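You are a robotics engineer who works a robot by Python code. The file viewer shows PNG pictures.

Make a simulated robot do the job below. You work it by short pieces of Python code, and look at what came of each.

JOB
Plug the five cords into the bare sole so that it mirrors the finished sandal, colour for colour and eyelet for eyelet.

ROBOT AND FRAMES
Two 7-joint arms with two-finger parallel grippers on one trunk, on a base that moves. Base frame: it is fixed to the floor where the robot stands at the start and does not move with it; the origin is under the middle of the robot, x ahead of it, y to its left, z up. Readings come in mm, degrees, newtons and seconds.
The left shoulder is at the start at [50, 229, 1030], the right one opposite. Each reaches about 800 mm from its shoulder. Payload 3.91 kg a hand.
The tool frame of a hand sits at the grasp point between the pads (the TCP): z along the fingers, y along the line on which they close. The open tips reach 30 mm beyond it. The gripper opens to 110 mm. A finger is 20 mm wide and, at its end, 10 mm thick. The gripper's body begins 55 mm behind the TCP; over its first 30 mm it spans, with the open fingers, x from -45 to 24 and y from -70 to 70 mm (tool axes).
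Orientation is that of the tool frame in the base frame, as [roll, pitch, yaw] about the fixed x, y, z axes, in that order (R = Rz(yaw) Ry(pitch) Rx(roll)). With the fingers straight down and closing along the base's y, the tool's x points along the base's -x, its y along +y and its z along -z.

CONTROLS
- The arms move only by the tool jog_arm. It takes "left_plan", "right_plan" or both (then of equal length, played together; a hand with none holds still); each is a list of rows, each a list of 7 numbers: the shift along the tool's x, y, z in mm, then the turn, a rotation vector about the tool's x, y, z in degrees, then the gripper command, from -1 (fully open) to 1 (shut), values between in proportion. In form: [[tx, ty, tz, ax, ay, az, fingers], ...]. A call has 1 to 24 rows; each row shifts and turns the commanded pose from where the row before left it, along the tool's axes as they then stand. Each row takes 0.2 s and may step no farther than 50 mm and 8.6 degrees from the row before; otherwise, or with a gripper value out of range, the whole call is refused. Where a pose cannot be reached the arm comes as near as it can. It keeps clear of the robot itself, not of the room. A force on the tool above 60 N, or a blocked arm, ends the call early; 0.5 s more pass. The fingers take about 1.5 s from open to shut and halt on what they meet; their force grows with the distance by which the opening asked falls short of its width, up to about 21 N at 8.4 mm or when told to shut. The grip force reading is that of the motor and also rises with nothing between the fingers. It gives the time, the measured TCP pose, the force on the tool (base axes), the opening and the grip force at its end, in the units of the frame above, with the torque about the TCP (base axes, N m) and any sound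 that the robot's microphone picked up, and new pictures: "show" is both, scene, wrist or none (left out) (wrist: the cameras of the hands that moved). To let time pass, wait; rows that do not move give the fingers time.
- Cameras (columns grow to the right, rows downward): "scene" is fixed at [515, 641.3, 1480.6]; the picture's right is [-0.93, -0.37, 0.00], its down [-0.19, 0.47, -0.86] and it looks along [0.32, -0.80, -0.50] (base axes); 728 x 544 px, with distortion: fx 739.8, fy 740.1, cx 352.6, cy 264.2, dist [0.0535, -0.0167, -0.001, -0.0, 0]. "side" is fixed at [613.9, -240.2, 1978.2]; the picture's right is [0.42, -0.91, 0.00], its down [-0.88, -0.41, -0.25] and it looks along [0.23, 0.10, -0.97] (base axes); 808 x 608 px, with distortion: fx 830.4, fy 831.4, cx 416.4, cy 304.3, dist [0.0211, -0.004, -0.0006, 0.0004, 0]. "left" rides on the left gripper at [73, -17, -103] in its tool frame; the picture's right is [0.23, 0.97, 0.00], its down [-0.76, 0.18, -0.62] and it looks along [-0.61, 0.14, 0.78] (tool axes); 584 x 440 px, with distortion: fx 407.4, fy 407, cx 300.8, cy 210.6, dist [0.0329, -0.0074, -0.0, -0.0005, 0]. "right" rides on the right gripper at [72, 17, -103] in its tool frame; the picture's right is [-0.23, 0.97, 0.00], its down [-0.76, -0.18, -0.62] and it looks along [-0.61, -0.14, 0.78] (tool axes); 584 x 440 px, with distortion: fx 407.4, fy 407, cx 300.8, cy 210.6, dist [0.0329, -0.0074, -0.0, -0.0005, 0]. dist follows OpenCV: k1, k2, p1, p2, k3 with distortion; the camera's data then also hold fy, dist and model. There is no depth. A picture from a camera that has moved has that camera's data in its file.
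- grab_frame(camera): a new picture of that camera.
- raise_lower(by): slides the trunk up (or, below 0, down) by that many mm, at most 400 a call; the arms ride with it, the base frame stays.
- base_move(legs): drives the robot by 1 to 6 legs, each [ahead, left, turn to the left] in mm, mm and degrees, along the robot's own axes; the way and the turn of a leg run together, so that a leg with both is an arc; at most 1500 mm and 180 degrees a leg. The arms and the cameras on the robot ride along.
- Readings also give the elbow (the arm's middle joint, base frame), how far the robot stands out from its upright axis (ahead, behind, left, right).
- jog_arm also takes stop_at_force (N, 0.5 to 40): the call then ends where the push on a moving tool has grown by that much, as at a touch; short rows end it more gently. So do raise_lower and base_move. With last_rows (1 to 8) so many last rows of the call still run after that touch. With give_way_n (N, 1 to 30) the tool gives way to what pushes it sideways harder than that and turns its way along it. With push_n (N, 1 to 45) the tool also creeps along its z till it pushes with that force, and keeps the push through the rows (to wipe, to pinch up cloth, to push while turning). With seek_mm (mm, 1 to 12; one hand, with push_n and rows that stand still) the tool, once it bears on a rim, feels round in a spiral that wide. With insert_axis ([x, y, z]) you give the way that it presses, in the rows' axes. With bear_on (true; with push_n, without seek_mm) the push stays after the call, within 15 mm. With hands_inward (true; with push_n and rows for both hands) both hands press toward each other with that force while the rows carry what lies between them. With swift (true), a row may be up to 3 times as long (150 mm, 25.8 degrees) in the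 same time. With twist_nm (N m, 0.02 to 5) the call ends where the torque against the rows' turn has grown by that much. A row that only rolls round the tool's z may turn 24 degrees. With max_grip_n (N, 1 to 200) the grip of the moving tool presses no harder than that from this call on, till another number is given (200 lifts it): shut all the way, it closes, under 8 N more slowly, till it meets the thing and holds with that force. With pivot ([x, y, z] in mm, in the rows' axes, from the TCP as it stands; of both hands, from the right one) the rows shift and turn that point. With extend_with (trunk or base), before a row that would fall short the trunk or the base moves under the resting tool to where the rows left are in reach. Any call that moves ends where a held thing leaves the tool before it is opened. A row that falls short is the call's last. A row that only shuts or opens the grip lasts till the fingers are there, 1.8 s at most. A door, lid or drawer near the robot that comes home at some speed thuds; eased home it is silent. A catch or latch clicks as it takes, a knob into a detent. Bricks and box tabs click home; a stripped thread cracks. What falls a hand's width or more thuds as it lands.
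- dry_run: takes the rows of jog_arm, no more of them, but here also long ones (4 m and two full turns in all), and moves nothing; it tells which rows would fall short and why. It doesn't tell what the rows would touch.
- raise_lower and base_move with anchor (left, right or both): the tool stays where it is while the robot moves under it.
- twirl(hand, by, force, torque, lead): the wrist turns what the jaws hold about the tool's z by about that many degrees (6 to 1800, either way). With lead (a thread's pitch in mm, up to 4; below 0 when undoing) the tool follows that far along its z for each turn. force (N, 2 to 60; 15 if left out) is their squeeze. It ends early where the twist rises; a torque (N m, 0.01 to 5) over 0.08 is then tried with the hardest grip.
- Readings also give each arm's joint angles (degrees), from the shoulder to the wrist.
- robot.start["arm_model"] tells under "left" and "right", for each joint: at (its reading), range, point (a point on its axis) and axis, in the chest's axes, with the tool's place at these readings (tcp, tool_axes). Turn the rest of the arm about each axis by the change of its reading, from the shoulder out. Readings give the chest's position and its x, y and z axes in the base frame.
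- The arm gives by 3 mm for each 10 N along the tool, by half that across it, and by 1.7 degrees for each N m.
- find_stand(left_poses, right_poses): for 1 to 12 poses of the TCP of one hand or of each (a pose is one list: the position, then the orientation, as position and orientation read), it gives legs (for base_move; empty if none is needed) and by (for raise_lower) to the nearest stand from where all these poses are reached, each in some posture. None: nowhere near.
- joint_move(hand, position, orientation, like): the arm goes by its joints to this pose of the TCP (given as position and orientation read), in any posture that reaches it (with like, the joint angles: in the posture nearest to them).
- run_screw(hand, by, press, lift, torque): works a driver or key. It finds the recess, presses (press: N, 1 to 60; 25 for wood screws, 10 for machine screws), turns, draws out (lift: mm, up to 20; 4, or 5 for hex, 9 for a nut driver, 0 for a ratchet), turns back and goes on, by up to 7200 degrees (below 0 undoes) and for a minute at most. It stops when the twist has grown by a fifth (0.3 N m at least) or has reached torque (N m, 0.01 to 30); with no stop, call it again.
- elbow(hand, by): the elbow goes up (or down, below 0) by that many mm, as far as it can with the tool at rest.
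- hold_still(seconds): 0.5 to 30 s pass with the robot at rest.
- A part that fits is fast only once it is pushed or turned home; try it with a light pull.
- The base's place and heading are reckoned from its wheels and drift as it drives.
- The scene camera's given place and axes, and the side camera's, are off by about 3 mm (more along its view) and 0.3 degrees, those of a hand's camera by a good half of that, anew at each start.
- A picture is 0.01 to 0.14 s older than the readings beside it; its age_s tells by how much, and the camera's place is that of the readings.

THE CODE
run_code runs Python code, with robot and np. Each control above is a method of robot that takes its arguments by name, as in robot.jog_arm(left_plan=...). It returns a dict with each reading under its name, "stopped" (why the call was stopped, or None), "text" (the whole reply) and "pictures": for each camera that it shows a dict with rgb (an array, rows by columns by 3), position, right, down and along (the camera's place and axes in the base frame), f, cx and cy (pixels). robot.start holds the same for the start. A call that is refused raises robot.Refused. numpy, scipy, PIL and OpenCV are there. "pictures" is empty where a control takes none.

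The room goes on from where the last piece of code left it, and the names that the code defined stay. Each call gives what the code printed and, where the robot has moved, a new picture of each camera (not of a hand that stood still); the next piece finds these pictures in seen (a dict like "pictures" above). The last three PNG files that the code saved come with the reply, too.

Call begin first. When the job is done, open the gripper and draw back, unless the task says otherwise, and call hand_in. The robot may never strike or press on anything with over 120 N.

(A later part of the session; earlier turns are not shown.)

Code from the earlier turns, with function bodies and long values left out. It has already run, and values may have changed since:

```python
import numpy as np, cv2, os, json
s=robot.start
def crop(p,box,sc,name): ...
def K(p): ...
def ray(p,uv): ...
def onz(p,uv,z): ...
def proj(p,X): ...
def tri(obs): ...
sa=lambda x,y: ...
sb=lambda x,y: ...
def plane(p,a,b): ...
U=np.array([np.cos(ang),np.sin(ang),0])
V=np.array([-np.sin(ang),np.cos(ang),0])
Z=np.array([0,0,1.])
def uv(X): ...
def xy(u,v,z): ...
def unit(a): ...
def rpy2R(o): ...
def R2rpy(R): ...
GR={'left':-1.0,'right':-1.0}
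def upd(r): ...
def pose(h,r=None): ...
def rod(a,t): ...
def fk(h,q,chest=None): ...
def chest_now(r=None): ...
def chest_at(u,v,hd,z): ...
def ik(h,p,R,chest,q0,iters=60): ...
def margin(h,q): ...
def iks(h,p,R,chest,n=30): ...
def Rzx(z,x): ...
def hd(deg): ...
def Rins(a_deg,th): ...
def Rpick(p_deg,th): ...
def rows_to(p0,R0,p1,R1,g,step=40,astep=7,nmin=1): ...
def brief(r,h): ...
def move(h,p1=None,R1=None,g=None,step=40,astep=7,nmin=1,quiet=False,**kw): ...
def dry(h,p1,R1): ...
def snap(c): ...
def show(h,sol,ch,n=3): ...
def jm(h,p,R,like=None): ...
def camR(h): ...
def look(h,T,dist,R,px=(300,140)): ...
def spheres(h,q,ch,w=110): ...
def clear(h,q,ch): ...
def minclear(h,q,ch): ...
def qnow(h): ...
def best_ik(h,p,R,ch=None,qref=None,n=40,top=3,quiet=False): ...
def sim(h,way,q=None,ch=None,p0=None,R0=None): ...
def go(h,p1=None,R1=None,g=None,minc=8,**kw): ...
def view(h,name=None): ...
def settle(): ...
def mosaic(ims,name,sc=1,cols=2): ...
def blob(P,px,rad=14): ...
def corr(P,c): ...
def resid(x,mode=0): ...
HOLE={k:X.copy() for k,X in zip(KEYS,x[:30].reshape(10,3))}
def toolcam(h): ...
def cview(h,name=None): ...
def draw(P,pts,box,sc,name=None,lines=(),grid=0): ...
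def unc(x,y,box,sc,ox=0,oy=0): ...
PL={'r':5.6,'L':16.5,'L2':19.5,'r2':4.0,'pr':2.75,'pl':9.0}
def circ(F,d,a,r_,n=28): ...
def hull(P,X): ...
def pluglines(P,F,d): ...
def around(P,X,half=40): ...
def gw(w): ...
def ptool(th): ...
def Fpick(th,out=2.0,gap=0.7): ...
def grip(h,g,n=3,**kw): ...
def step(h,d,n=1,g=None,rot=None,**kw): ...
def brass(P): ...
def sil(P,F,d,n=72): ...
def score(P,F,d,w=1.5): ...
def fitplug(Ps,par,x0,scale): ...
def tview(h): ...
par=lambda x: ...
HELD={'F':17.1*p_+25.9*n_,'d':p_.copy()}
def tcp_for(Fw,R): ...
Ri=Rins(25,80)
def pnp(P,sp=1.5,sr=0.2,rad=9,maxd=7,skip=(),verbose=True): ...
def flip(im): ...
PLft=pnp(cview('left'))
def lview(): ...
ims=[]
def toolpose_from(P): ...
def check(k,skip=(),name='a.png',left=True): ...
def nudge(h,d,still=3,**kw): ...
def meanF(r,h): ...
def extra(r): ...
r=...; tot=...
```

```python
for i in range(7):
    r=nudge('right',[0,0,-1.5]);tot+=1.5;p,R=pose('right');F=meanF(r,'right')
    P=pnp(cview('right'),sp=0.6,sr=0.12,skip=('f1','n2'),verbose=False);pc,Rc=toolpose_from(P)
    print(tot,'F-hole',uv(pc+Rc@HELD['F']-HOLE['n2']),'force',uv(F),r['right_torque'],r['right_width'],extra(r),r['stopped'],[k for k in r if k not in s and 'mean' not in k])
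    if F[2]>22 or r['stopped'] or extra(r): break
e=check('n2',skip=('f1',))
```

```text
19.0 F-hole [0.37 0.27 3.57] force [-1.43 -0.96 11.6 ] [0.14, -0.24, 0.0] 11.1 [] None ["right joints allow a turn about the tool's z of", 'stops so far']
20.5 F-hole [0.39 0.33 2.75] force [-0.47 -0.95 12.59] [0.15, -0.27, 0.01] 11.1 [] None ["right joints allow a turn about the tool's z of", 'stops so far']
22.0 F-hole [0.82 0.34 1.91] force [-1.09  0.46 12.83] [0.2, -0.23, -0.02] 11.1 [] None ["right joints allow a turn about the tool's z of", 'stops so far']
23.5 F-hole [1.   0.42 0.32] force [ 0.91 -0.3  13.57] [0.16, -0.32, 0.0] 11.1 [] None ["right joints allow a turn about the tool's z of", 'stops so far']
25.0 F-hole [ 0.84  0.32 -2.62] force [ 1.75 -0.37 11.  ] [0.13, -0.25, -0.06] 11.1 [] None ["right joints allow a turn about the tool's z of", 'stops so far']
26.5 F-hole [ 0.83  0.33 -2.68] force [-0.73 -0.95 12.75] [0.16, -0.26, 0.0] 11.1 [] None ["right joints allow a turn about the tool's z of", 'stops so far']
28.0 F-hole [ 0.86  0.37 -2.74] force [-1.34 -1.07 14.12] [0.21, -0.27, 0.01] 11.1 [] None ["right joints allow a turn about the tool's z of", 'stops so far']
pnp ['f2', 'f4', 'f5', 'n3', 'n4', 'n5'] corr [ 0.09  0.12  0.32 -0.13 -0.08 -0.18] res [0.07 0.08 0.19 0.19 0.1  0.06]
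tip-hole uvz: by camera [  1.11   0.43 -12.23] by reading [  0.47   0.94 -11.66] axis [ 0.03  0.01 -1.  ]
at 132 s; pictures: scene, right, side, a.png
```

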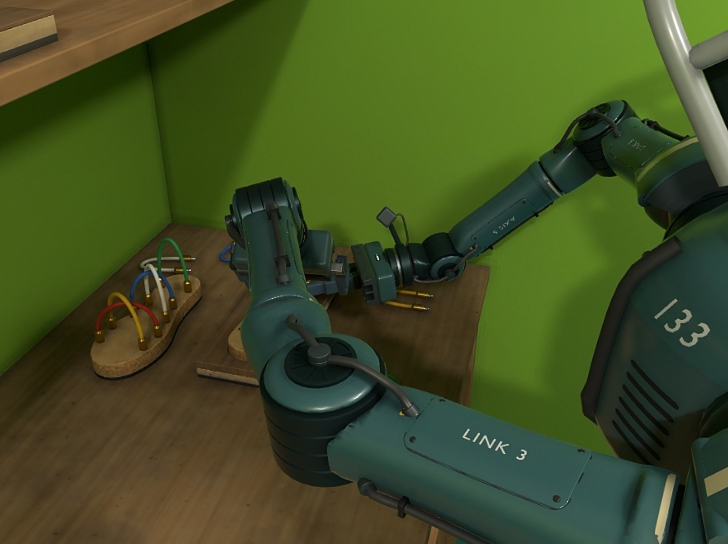

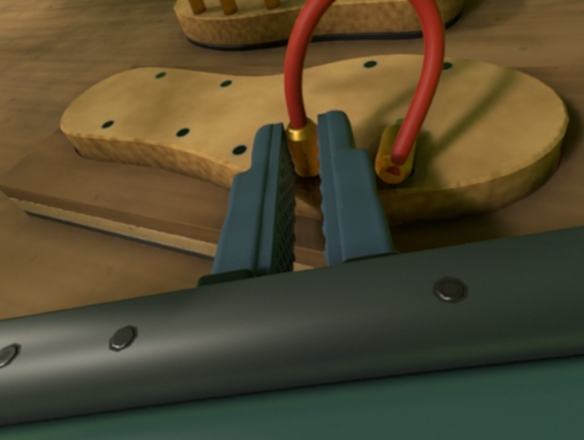

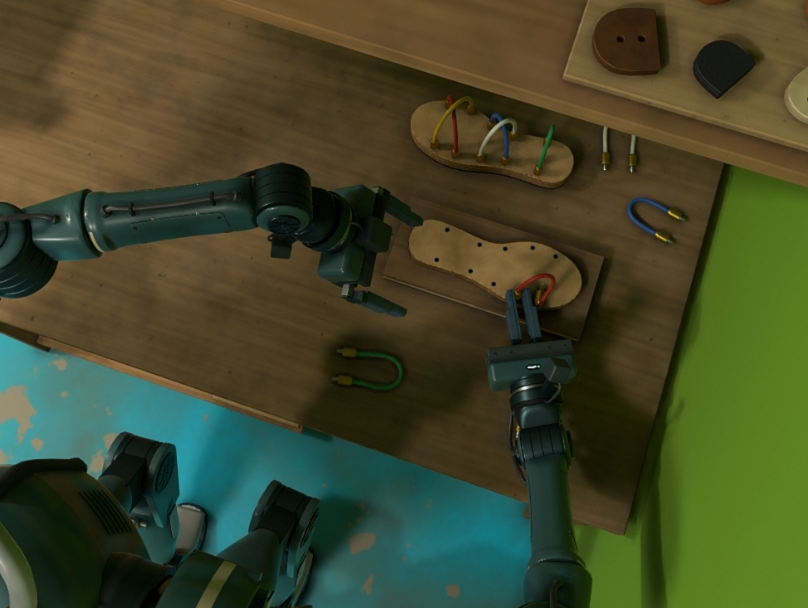

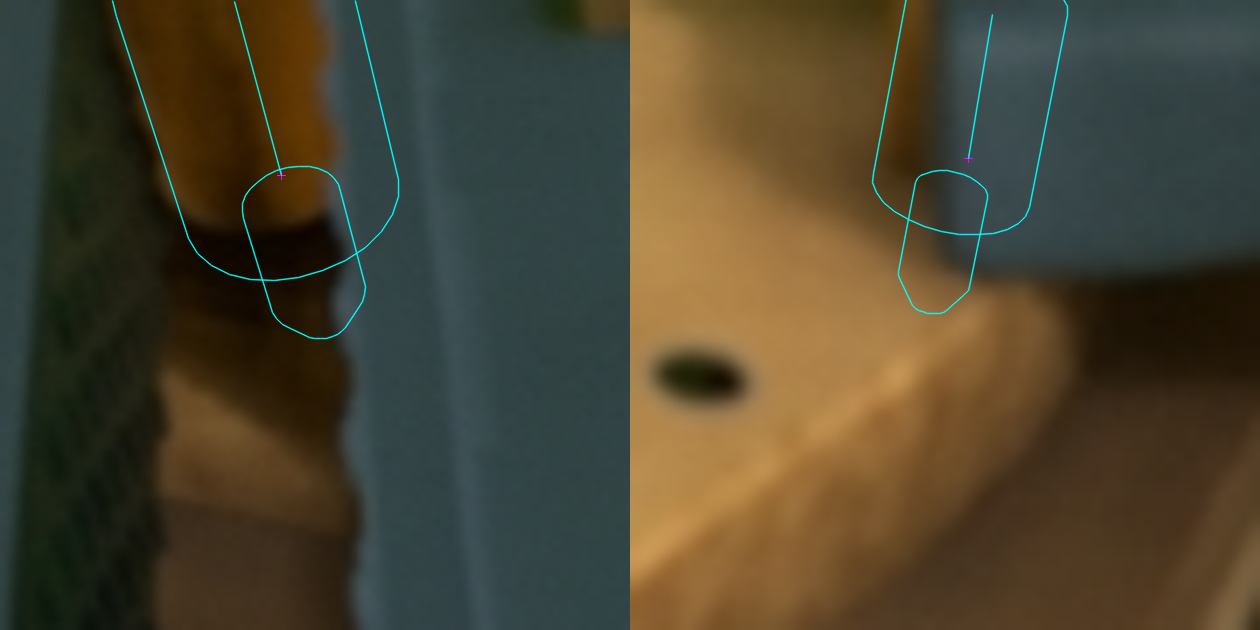

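```python
for i in range(6):
    r=nudge('right',[0,0,2.0]);F=meanF(r,'right');print(uv(F),extra(r))
    if F[2]<1.5: break
r=grip('right',gw(22),3)
p,R=pose('right')
go('right',p-25*hd(25)+[0,0,3],R,step=6);settle()
P=pnp(cview('right'),sp=0.6,sr=0.12,skip=('f1','n2','n1'));Q=lview()
par=lambda x:(HOLE['n2']+np.array([x[0],x[1],x[2]]),unit([np.radians(x[3]),np.radians(x[4]),-1]))
x,sc_=fitplug([P,Q],par,[0,0,0.5,0,0],[0.5,0.5,0.5,2,2]);print(x,sc_)
c=HOLE['n2']+[0,0,8]
mosaic([draw(P,[],around(P,c,40),8,lines=pluglines(P,HOLE['n2'],-Z)),flip(draw(Q,[],around(Q,c,25),12.8,lines=pluglines(Q,HOLE['n2'],-Z))),draw(P,[],around(P,c,40),8),flip(draw(Q,[],around(Q,c,25),12.8))],'a.png')
```

```text
[-0.7  -0.79 12.48] []
[ 0.71 -0.81  9.16] []
[ 0.82 -0.19  6.24] []
[ 1.84 -0.81  3.55] []
[2.99 0.43 0.69] []
right uvz [ 886.41 -354.12  878.  ] rpy [179.7, -80.2, 31.6] F [0.7, 0.1, 0.4] w 21.7 gf 0.1 q [76.2, 76.0, -118.5, 88.2, -112.9, -33.7, 14.9] elb [ 495.14 -464.14 1113.8 ] stop None
right uvz [ 864.33 -363.28  881.8 ] rpy [-180.0, -80.3, 31.4] F [-0.1, 0.1, -0.5] w 21.7 gf 0.1 q [76.3, 80.2, -119.0, 91.0, -115.9, -34.4, 16.2] elb [ 478.46 -471.9  1113.8 ] stop None
pnp ['f2', 'f4', 'f5', 'n3', 'n4', 'n5'] corr [ 2.   -0.3   0.16 -0.06 -0.04 -0.16] res [0.09 0.1  0.33 0.33 0.18 0.13]
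[ 0.17  0.39  1.37 -1.72 -1.25] 49.74183336825077
at 139 s; pictures: scene, right, side, a.png
```

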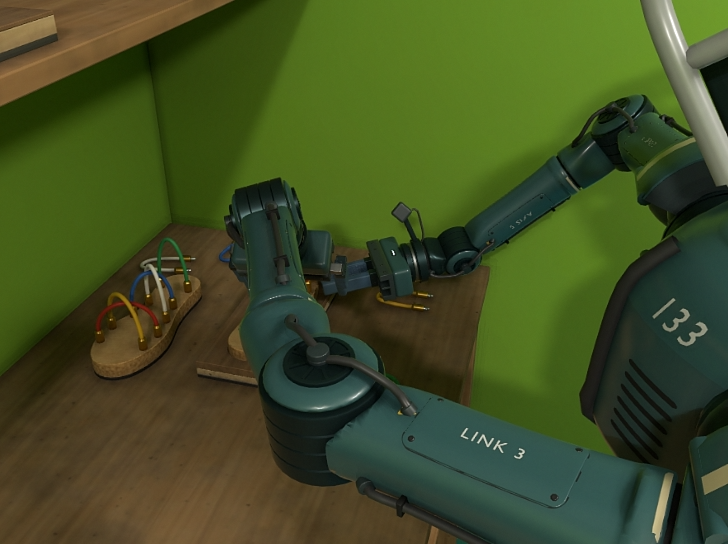

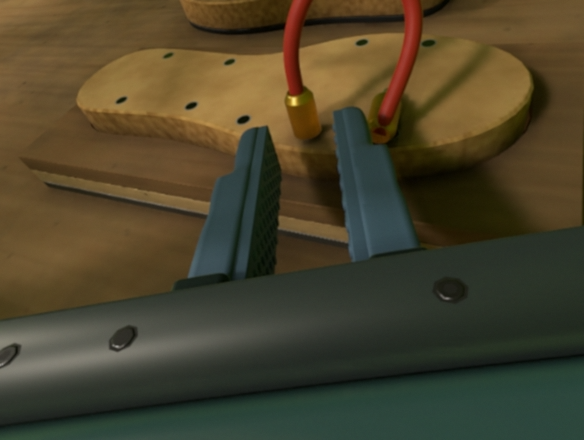

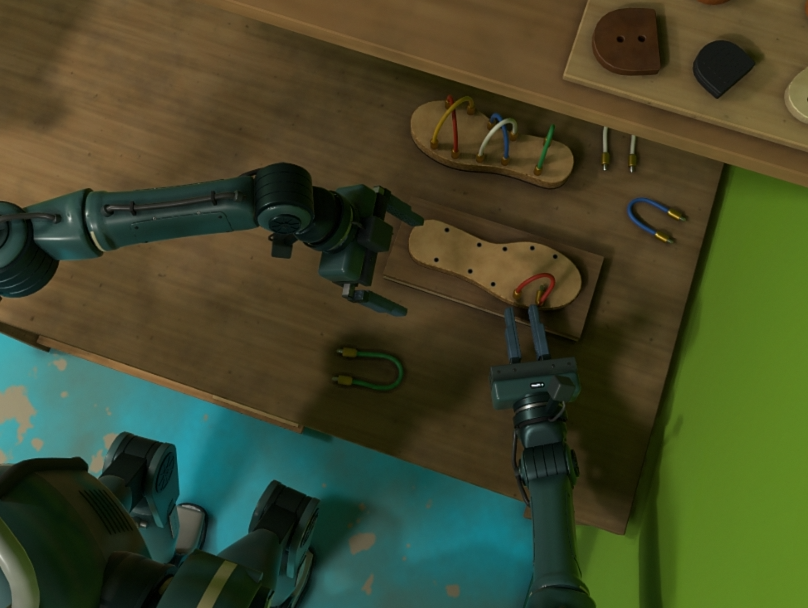

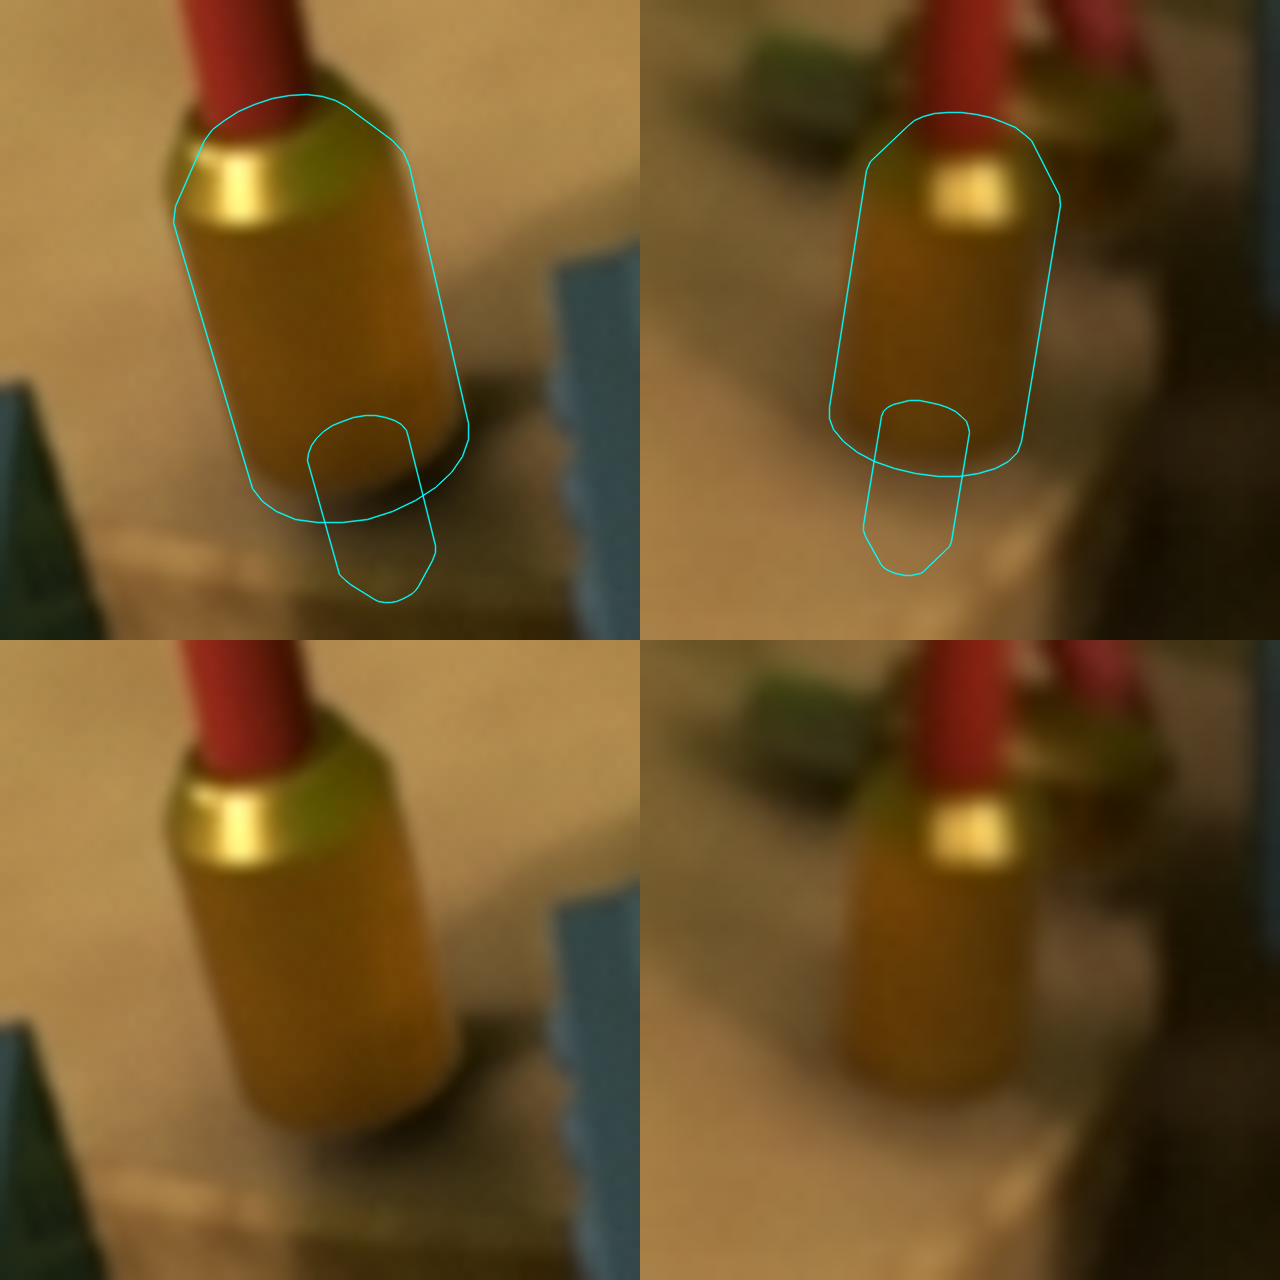

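```python
p,R=pose('right')
tgt=tcp_for(HOLE['n2']+[0,0,21.5]+2.5*hd(25),Ri)
go('right',[p[0],p[1],tgt[2]],Ri,g=gw(18),step=8)
go('right',tgt,Ri,step=6);settle()
def where(k,skip=()):
    P=pnp(cview('right'),sp=0.6,sr=0.12,skip=tuple(skip)+(k,),verbose=False);pc,Rc=toolpose_from(P);return pc+Rc@HELD['F']-HOLE[k],P
e,P=where('n2',('f1','n1'));print(uv(e),P['n'])
d=np.array([0,0,21.5])+2.5*hd(25)-e;r=nudge('right',d)
r=grip('right',gw(7.5),3)
e,P=where('n2',('f1','n1'));print(uv(e),P['n'],meanF(r,'right'))
Q=lview();c=HOLE['n2']+[0,0,15]
mosaic([draw(P,[],around(P,c,50),6.4,lines=pluglines(P,HOLE['n2'],-Z)),flip(draw(Q,[],around(Q,c,40),8,lines=pluglines(Q,HOLE['n2'],-Z)))],'a.png')
```

```text
right uvz [ 865.64 -364.13  902.5 ] rpy [-179.8, -79.9, 31.1] F [0.0, -1.2, 0.0] w 18.1 gf 0.0 q [79.3, 82.9, -117.8, 93.8, -119.6, -30.2, 19.7] elb [ 462.89 -475.15 1122.7 ] stop None
right uvz [ 890.56 -352.18  902.  ] rpy [-179.7, -79.9, 31.1] F [-0.5, -0.2, -1.1] w 18.1 gf 0.2 q [78.7, 78.6, -116.3, 91.2, -116.5, -28.9, 18.3] elb [ 485.13 -468.93 1120.8 ] stop None
[ 2.32  0.47 21.18] 6
right uvz [ 889.85 -351.29  902.5 ] rpy [-179.8, -79.8, 31.2] F [-0.2, 0.7, -0.1] w 7.5 gf 0.1 q [78.6, 78.5, -116.1, 91.3, -116.1, -28.7, 17.9] elb [ 485.13 -468.93 1120.8 ] stop None
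[ 2.97  1.81 21.14] 5 [0.09 0.16 0.03]
at 144 s; pictures: scene, right, side, a.png
```

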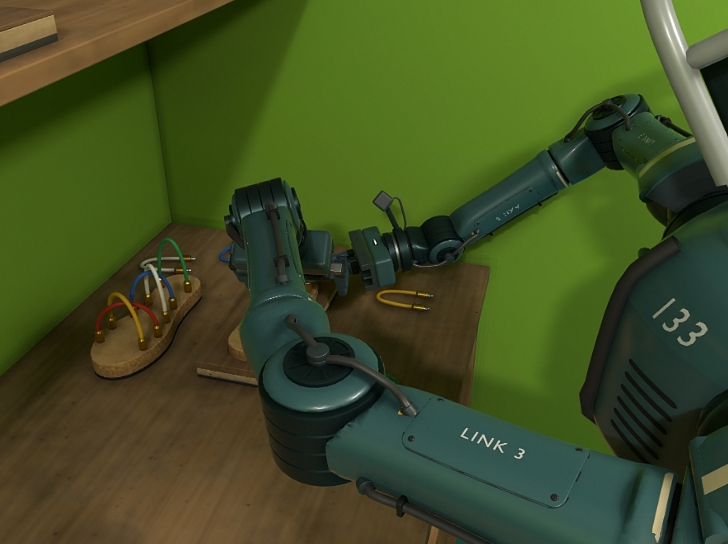

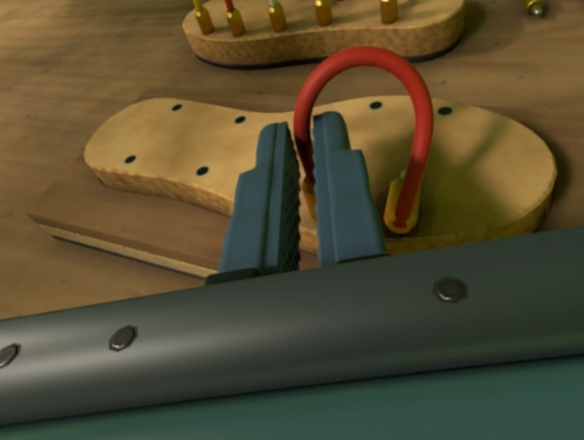

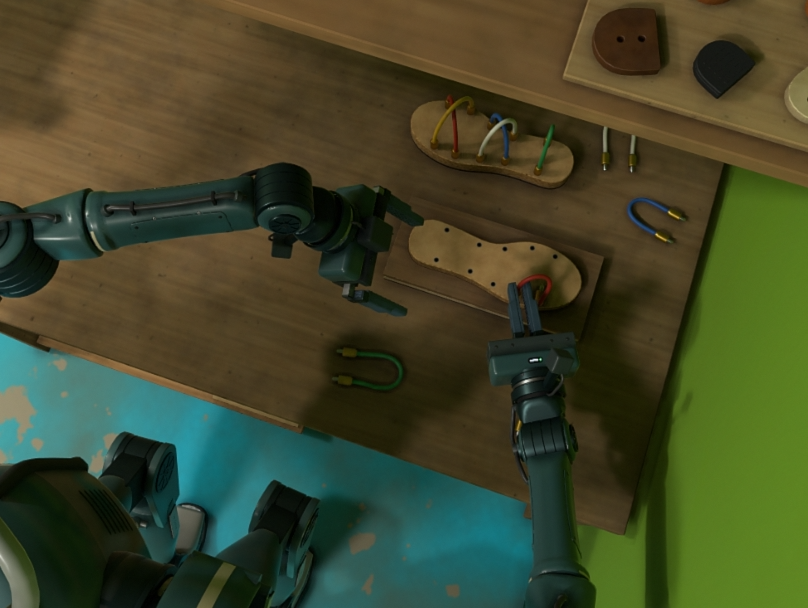

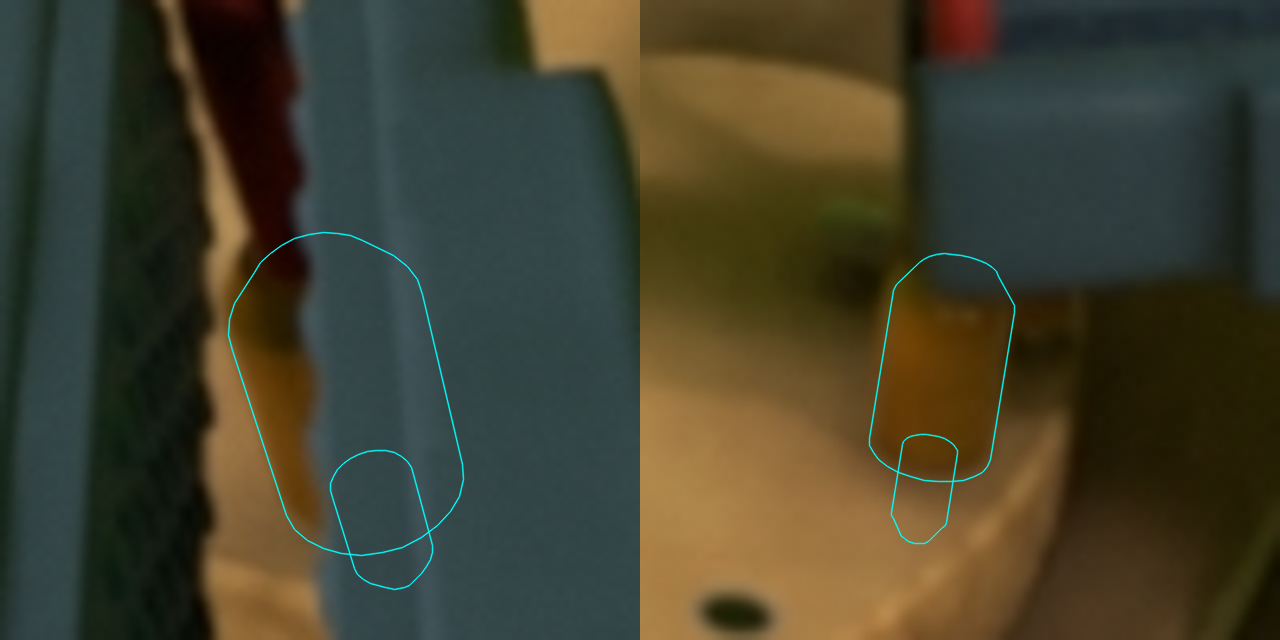

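```python
r=grip('right',gw(3.5),3)
for i in range(14):
    r=nudge('right',[0,0,-1.5]);F=meanF(r,'right');e,P=where('n2',('f1','n1'))
    print(i,'e',uv(e),'force',uv(F),r['right_width'],r['right_finger_force'],extra(r),r['stopped'])
    if F[2]>22 or r['stopped'] or extra(r): break
Q=lview();c=HOLE['n2']+[0,0,15]
mosaic([draw(P,[],around(P,c,50),6.4,lines=pluglines(P,HOLE['n2'],-Z)),flip(draw(Q,[],around(Q,c,40),8,lines=pluglines(Q,HOLE['n2'],-Z)))],'a.png')
```

```text
right uvz [ 889.85 -351.29  902.5 ] rpy [-179.8, -79.8, 31.2] F [-0.1, 0.0, -0.4] w 5.3 gf 4.6 q [78.6, 78.5, -116.1, 91.3, -116.1, -28.7, 17.9] elb [ 485.13 -468.93 1120.8 ] stop None
0 e [ 2.88  1.8  20.7 ] force [-0.32  0.18  1.78] 5.3 4.5 [] None
1 e [ 2.84  1.63 20.38] force [0.   0.47 3.82] 5.3 4.9 [] None
2 e [ 3.07  1.87 20.11] force [-0.42 -0.11  4.61] 5.3 4.7 [] None
3 e [ 3.48  2.2  19.73] force [-0.66 -0.15  6.26] 5.3 5.5 ['heard: snap'] None
at 149 s; pictures: scene, side, a.png
```

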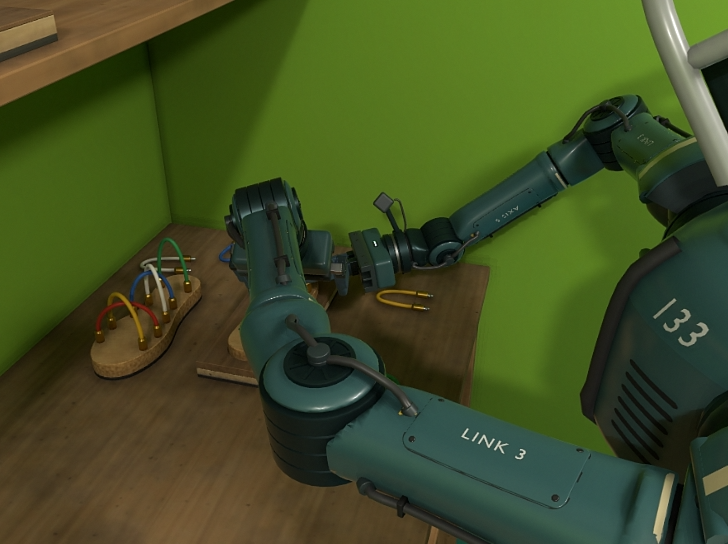

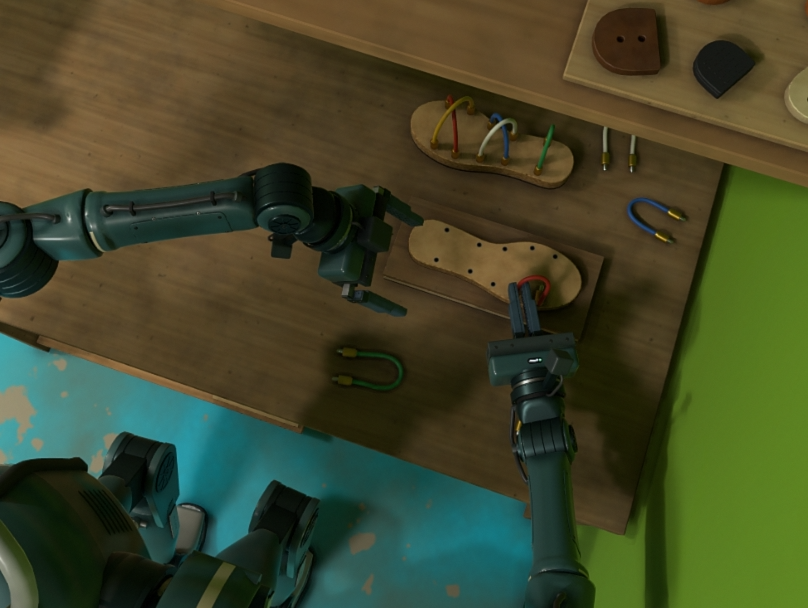

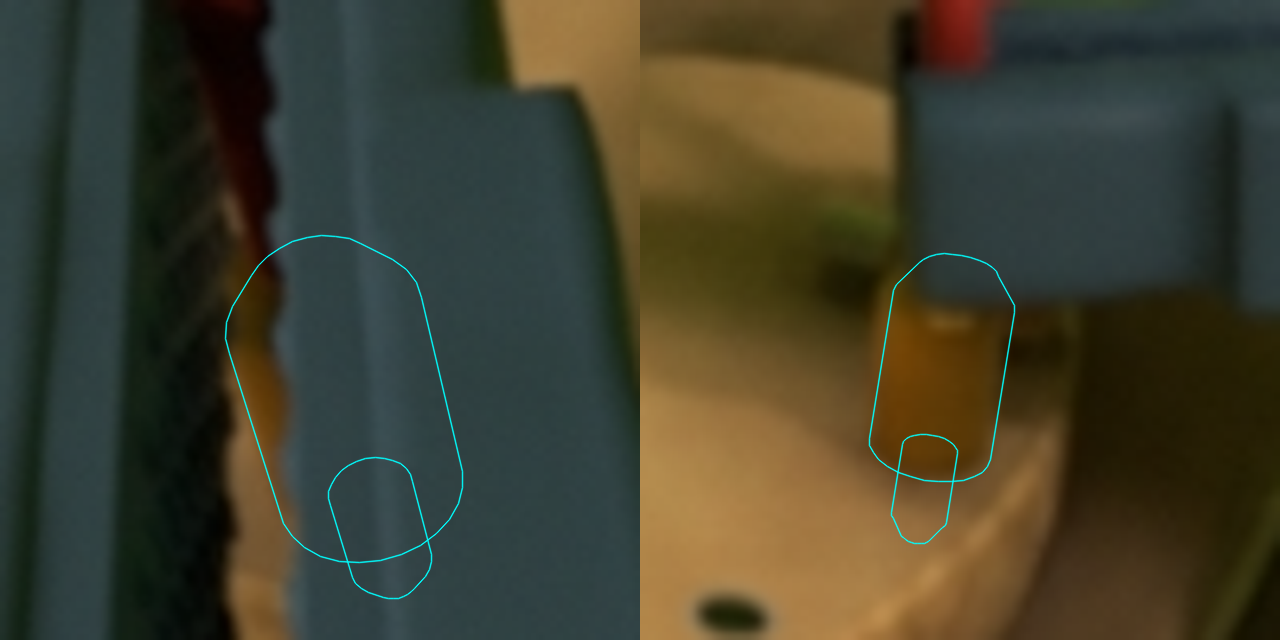

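```python
for i in range(4):
    r=nudge('right',[0,0,-1.5]);F=meanF(r,'right');e,P=where('n2',('f1','n1'))
    print(i,'e',uv(e),'force',uv(F),r['right_width'],r['right_finger_force'],extra(r),r['stopped'])
    if F[2]>11 or r['stopped'] or extra(r): break
for i in range(9):
    r=nudge('right',[0,0,2.0]);F=meanF(r,'right');e,P=where('n2',('f1','n1'))
    print(i,'e',uv(e),'force',uv(F),r['right_width'],r['right_finger_force'],extra(r),r['stopped'])
    if F[2]<-1.5 or r['stopped'] or extra(r): break
r=grip('right',gw(18),3)
p,R=pose('right')
go('right',p-28*hd(25),R,step=6);settle()
P=pnp(cview('right'),sp=0.6,sr=0.12,skip=('f1','n2','n1'));Q=lview()
x,sc_=fitplug([P,Q],par,[0,0,0.5,0,0],[0.5,0.5,0.5,2,2]);print(x,sc_)
c=HOLE['n2']+[0,0,8]
mosaic([draw(P,[],around(P,c,40),8,lines=pluglines(P,HOLE['n2'],-Z)),flip(draw(Q,[],around(Q,c,25),12.8,lines=pluglines(Q,HOLE['n2'],-Z)))],'a.png')
```

```text
0 e [ 3.42  1.45 19.35] force [-0.24  0.45  8.3 ] 5.3 5.0 [] None
1 e [ 3.41  1.65 18.93] force [0.18 0.15 9.59] 5.3 4.9 [] None
2 e [ 3.27  2.04 17.77] force [ 0.24  0.11 10.35] 5.3 5.1 [] None
3 e [ 3.35  2.05 16.23] force [ 0.28 -0.3  10.82] 5.3 4.7 [] None
0 e [ 3.31  1.31 16.6 ] force [0.41 0.41 8.14] 5.3 4.0 [] None
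1 e [ 2.86  1.38 17.09] force [0.16 0.   6.84] 5.3 5.0 [] None
2 e [ 3.13  1.45 17.56] force [-0.19  0.01  4.36] 5.3 4.8 [] None
3 e [ 2.76  1.02 17.92] force [-0.57 -0.35  2.37] 5.3 4.6 [] None
4 e [ 2.69  0.93 18.66] force [ 0.71 -0.39 -0.09] 5.3 5.0 [] None
5 e [ 2.55  0.77 19.95] force [ 0.8   0.11 -0.25] 5.3 4.7 [] None
6 e [ 2.55  0.85 21.37] force [0.61 0.45 0.14] 5.3 5.0 [] None
7 e [ 1.53  0.74 22.62] force [ 0.92  0.19 -2.05] 5.3 5.1 [] None
right uvz [ 889.84 -351.39  906.2 ] rpy [-179.7, -79.8, 31.2] F [0.6, 0.7, -0.7] w 18.3 gf 0.0 q [78.8, 79.0, -115.7, 91.7, -117.2, -28.1, 18.9] elb [ 481.61 -468.93 1117.1 ] stop None
right uvz [ 865.13 -363.37  908.  ] rpy [-179.6, -79.8, 31.1] F [-0.2, 0.6, 0.7] w 18.3 gf 0.1 q [78.6, 83.6, -116.2, 94.6, -120.5, -29.2, 20.4] elb [ 459.13 -476.34 1123.7 ] stop None
pnp ['f2', 'f3', 'f4', 'f5', 'n4', 'n5'] corr [ 0.25  0.32  0.75 -0.09  0.01 -0.05] res [0.4  2.18 0.13 0.13 0.12 0.04]
[-0.22  0.72 -0.19  1.79  3.22] 49.491552031227286
at 163 s; pictures: scene, right, side, a.png
```

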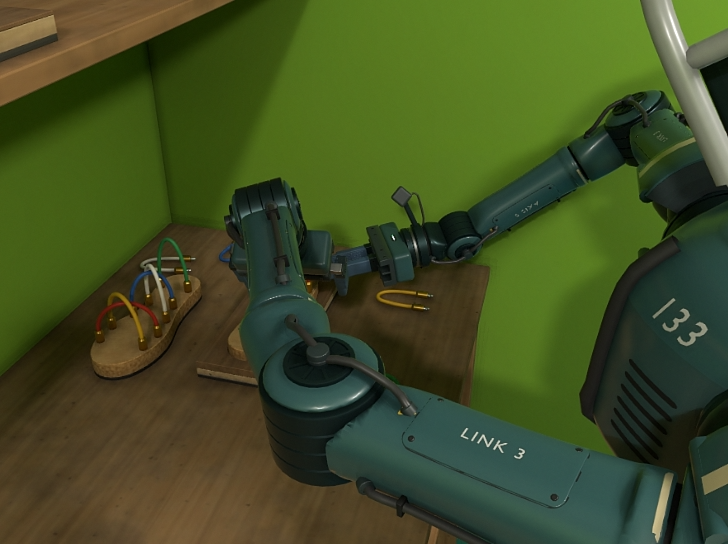

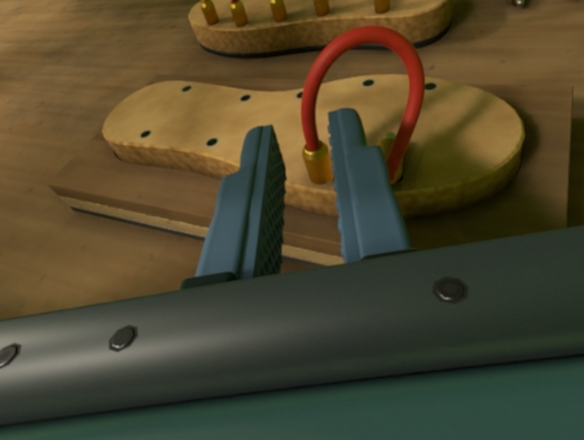

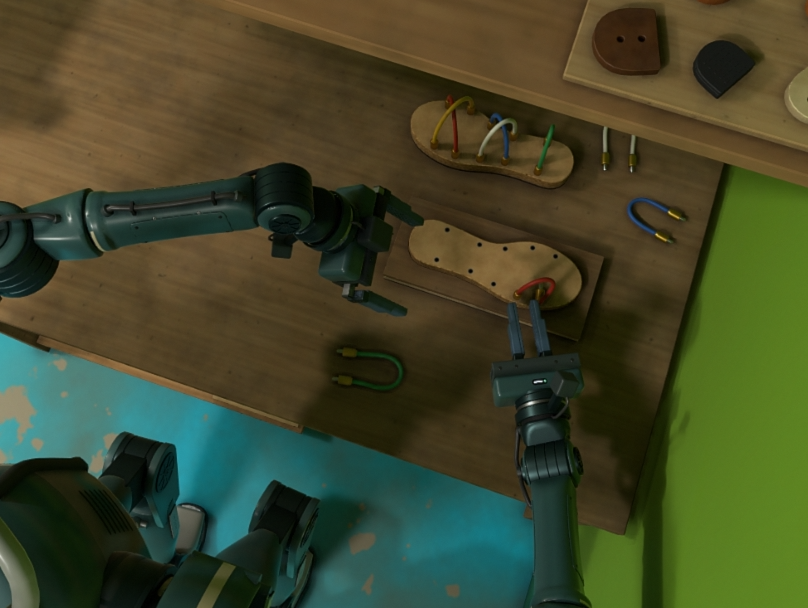

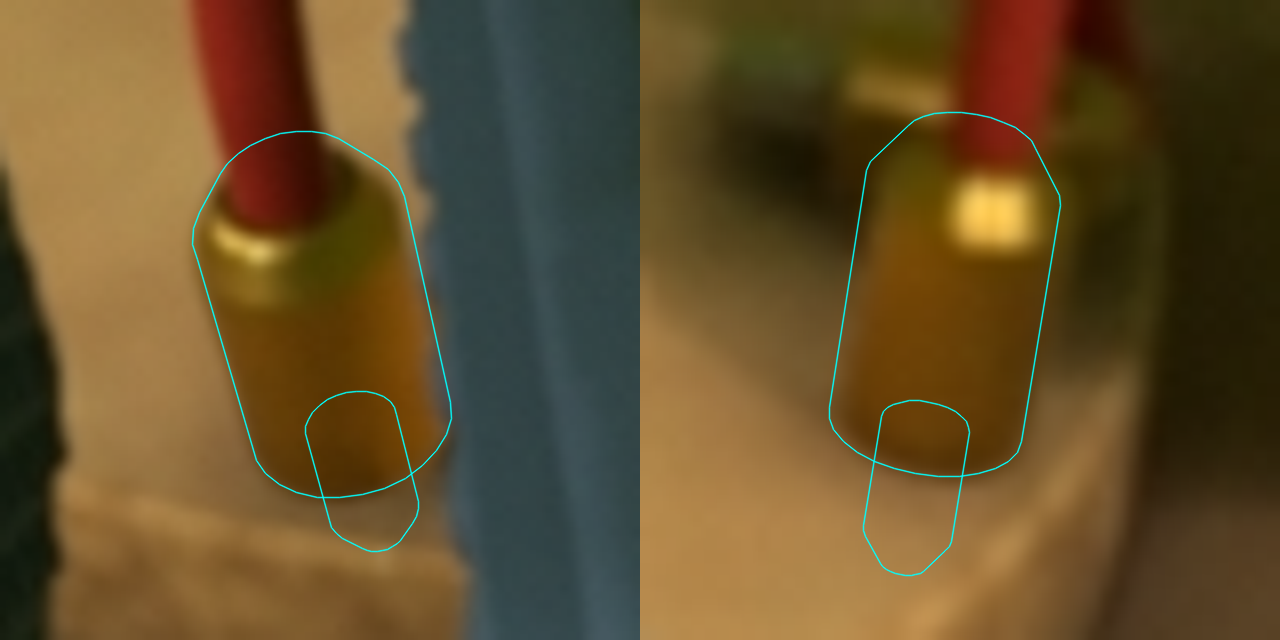

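```python
Ql=lview()
p,R=pose('right');go('right',p-15*hd(25)+[0,0,70],R,g=gw(60))
pL,RLn=pose('left');go('left',pL+130*V+[0,0,60]-40*U,RLn)
T0=xy(925,-375,872);RV=[]
for R,d in [(Rins(5,55),250),(Rins(-10,32),255),(Rins(-70,25),255),(Rins(-130,5),255)]:
    go('right',look('right',T0,d,R,px=(300,100)),R,g=gw(90));settle();RV.append(pnp(cview('right'),sp=0.6,sr=0.12,skip=('n2','n1')))
mosaic([draw(P,[],around(P,T0+[0,0,15],85),4) for P in RV],'a.png')
```

```text
right uvz [ 850.4  -370.75  977.2 ] rpy [-179.9, -79.7, 31.1] F [-1.0, 0.0, -0.3] w 59.8 gf 0.0 q [84.7, 93.2, -109.6, 102.9, -142.2, -19.6, 42.3] elb [ 410.3  -479.13 1136.  ] stop None
left uvz [ 832.08  -51.83 1050.1 ] rpy [-179.7, 38.3, 104.9] F [-0.2, -0.7, -0.1] w 110.2 gf 0.1 q [93.4, 14.7, -84.1, 88.7, 98.4, -58.8, -7.9] elb [ 719.38  347.7  1161.3 ] stop None
right uvz [ 837.23 -388.27  963.1 ] rpy [-179.8, -55.1, 11.7] F [1.0, -0.2, -0.6] w 89.8 gf 0.1 q [2.6, 104.5, -27.0, 114.5, -142.5, 13.7, 63.8] elb [ 422.28 -472.94 1212.7 ] stop None
pnp ['f1', 'f2', 'f3', 'f4', 'f5', 'n3', 'n4', 'n5'] corr [ 0.03 -0.47  0.    0.08  0.02 -0.08] res [0.05 0.03 0.03 0.03 0.07 0.06 0.05 0.06]
right uvz [ 876.52 -372.02  998.4 ] rpy [180.0, -32.1, -3.3] F [1.4, 0.4, 1.6] w 89.8 gf 0.0 q [-28.3, 133.2, 2.1, 102.9, -80.0, 27.4, 43.3] elb [ 528.3  -396.55 1324.1 ] stop None
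pnp ['f2', 'f3', 'f4', 'f5', 'n3', 'n5'] corr [ 0.    0.13 -0.27  0.    0.01 -0.15] res [0.08 0.06 0.02 0.08 0.06 0.1 ]
right uvz [ 907.58 -346.77 1000.2 ] rpy [179.6, -25.1, -63.7] F [0.3, -0.3, -0.3] w 89.8 gf 0.0 q [-52.1, 140.5, 33.1, 83.4, -82.0, 70.4, 101.7] elb [ 615.23 -358.85 1281.8 ] stop None
pnp ['f1', 'f2', 'f3', 'f4', 'n3', 'n4'] corr [-0.17  0.1  -0.47  0.   -0.03 -0.14] res [0.15 0.07 0.03 0.07 0.09 0.07]
right uvz [ 911.89 -383.09 1007.1 ] rpy [-179.8, -4.6, -123.7] F [0.0, -0.5, -1.0] w 89.8 gf 0.0 q [-59.2, 138.7, 36.2, 59.2, -56.7, 79.7, 133.1] elb [ 625.84 -368.21 1252.4 ] stop None
pnp ['f1', 'f2', 'f3', 'f4', 'n3', 'n4'] corr [-0.06  0.37  0.57 -0.07 -0.01 -0.15] res [0.18 0.06 0.05 0.09 0.06 0.09]
at 174 s; pictures: scene, right, left, side, a.png
```

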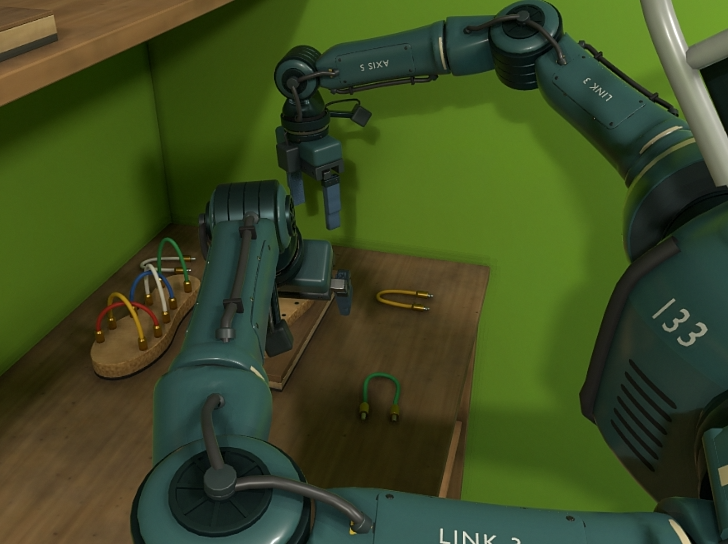

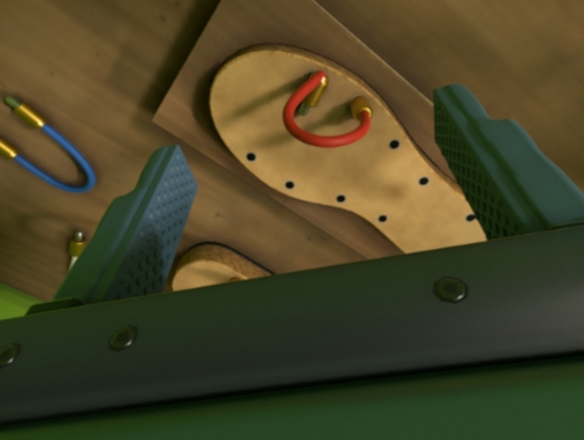

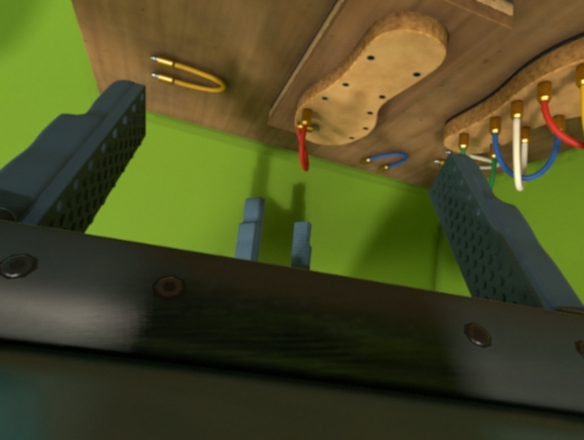

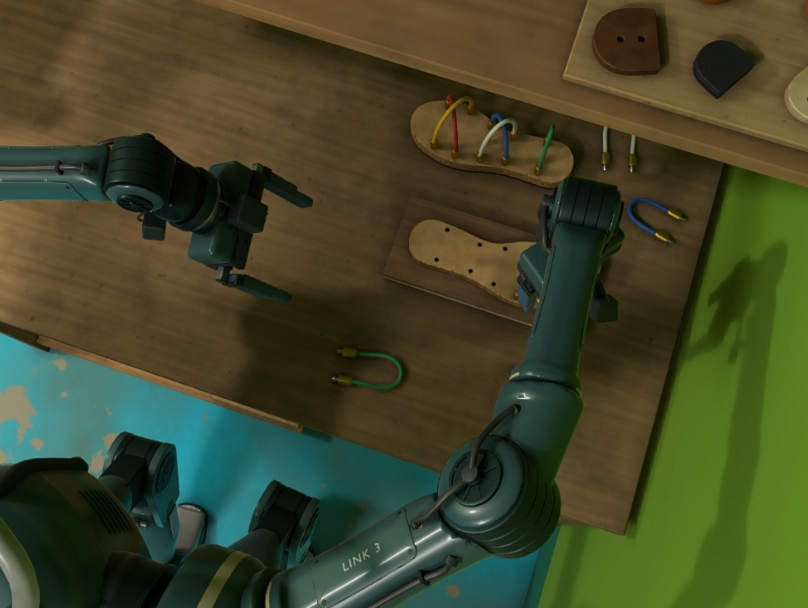

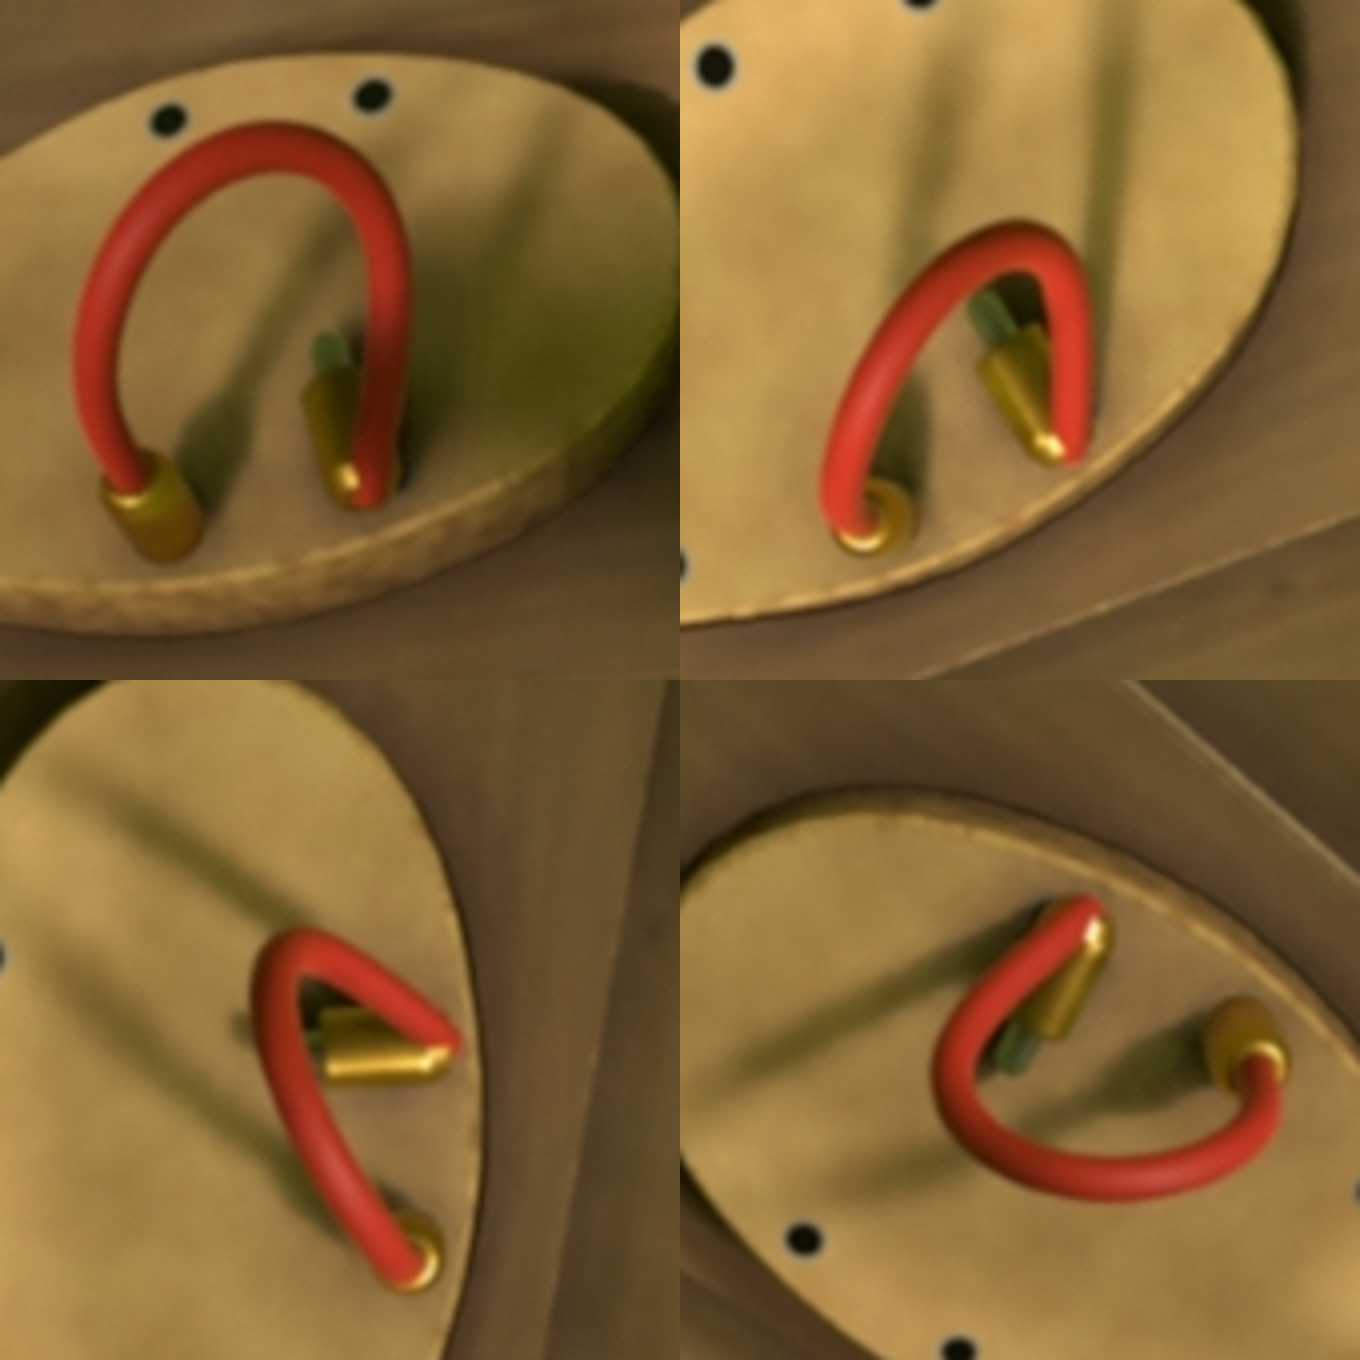

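```python
ZS=864.1
bxs=[around(P,T0+[0,0,15],85) for P in RV];o=[(0,0),(680,0),(0,680),(680,680)]
def tpk(L): return tri([(RV[i],unc(*q,bxs[i],4,*o[i])) for i,q in L])
tip,e=tpk([(0,(325,335)),(1,(978,294)),(2,(232,1025)),(3,(1005,1072))]);print(uv(tip),e)
jt,e=tpk([(0,(370,492)),(1,(1073,450)),(2,(450,1043)),(3,(1090,906))]);print(uv(jt),e)
d0=unit(tip-jt);h0=np.degrees(np.arctan2(d0@V,d0@U));print(h0)
parl=lambda x:(xy(x[0],x[1],x[3]),hd(x[2]))
F0=uv(tip-9.5*d0)
x,sc_=fitplug(RV,parl,[F0[0],F0[1],h0,ZS+6],[1,1,3,0.5]);print(x,sc_);LY=x.copy()
def cmask(P,col):
    a=P['rgb'].astype(float);R_,G_,B_=a[...,0],a[...,1],a[...,2]
    return {'red':(R_>2.0*G_)&(R_>60),'green':(G_>1.5*R_)&(G_>1.25*B_)&(B_>0.25*G_)&(G_>45),'blue':(B_>1.7*R_)&(B_>1.15*G_)&(B_>60)}[col]
def carve(Ps,col,c,half=60,res=2):
    g=np.arange(-half,half+1,res);G=np.stack(np.meshgrid(g,g,np.arange(0,110,res),indexing='ij'),-1).reshape(-1,3)
    X=np.array([c[0],c[1],ZS])+G[:,:1]*U+G[:,1:2]*V+G[:,2:]*Z;
    for P in Ps:
        q=np.round(proj(P,X)).astype(int);m=cmask(P,col);ok=(q[:,0]>=0)&(q[:,1]>=0)&(q[:,0]<m.shape[1])&(q[:,1]<m.shape[0])
        X=X[ok];q=q[ok];X=X[m[q[:,1],q[:,0]]]
    return X
Xc=carve(RV,'red',T0);Wc=np.stack([Xc@U,Xc@V,Xc[:,2]-ZS],1)
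for z in range(4,90,6):
    m=np.abs(Wc[:,2]-z)<2
    a=Wc[m&(Wc[:,1]<-365)];b=Wc[m&(Wc[:,1]>=-365)]
    print(z,a.mean(0) if len(a) else None,b.mean(0) if len(b) else None)
mosaic([draw(P,[],around(P,parl(x)[0],40),8,lines=pluglines(P,*parl(x))) for P in RV],'a.png')
```

```text
[ 940.19 -370.1   867.22] 4.513160598816894
[ 910.12 -375.16  870.97] 0.5582425251595332
9.547699737593847
[ 928.81 -371.2    11.54  869.1 ] 51.23181669547252
4 [ 923.95 -377.67    4.  ] None
10 [ 923.55 -378.31   10.  ] [ 915. -340.   10.]
16 [ 924.44 -379.5    16.  ] [ 912.67 -341.33   16.  ]
22 [ 924.68 -380.55   22.  ] [ 912.33 -342.33   22.  ]
28 [ 925.61 -381.26   28.  ] [ 911.86 -342.71   28.  ]
34 [ 927.09 -382.45   34.  ] [ 913.   -344.25   34.  ]
40 [ 929.   -382.75   40.  ] [ 912.45 -345.55   40.  ]
46 [ 928.88 -381.88   46.  ] [ 913.8 -347.4   46. ]
52 [ 930.11 -378.22   52.  ] [ 916.68 -351.53   52.  ]
58 [ 928.5 -373.1   58. ] [ 919.8 -357.2   58. ]
64 [ 925.73 -370.09   64.  ] [ 920.4 -360.    64. ]
70 None None
76 None None
82 None None
88 None None
at 174 s; pictures: a.png
```

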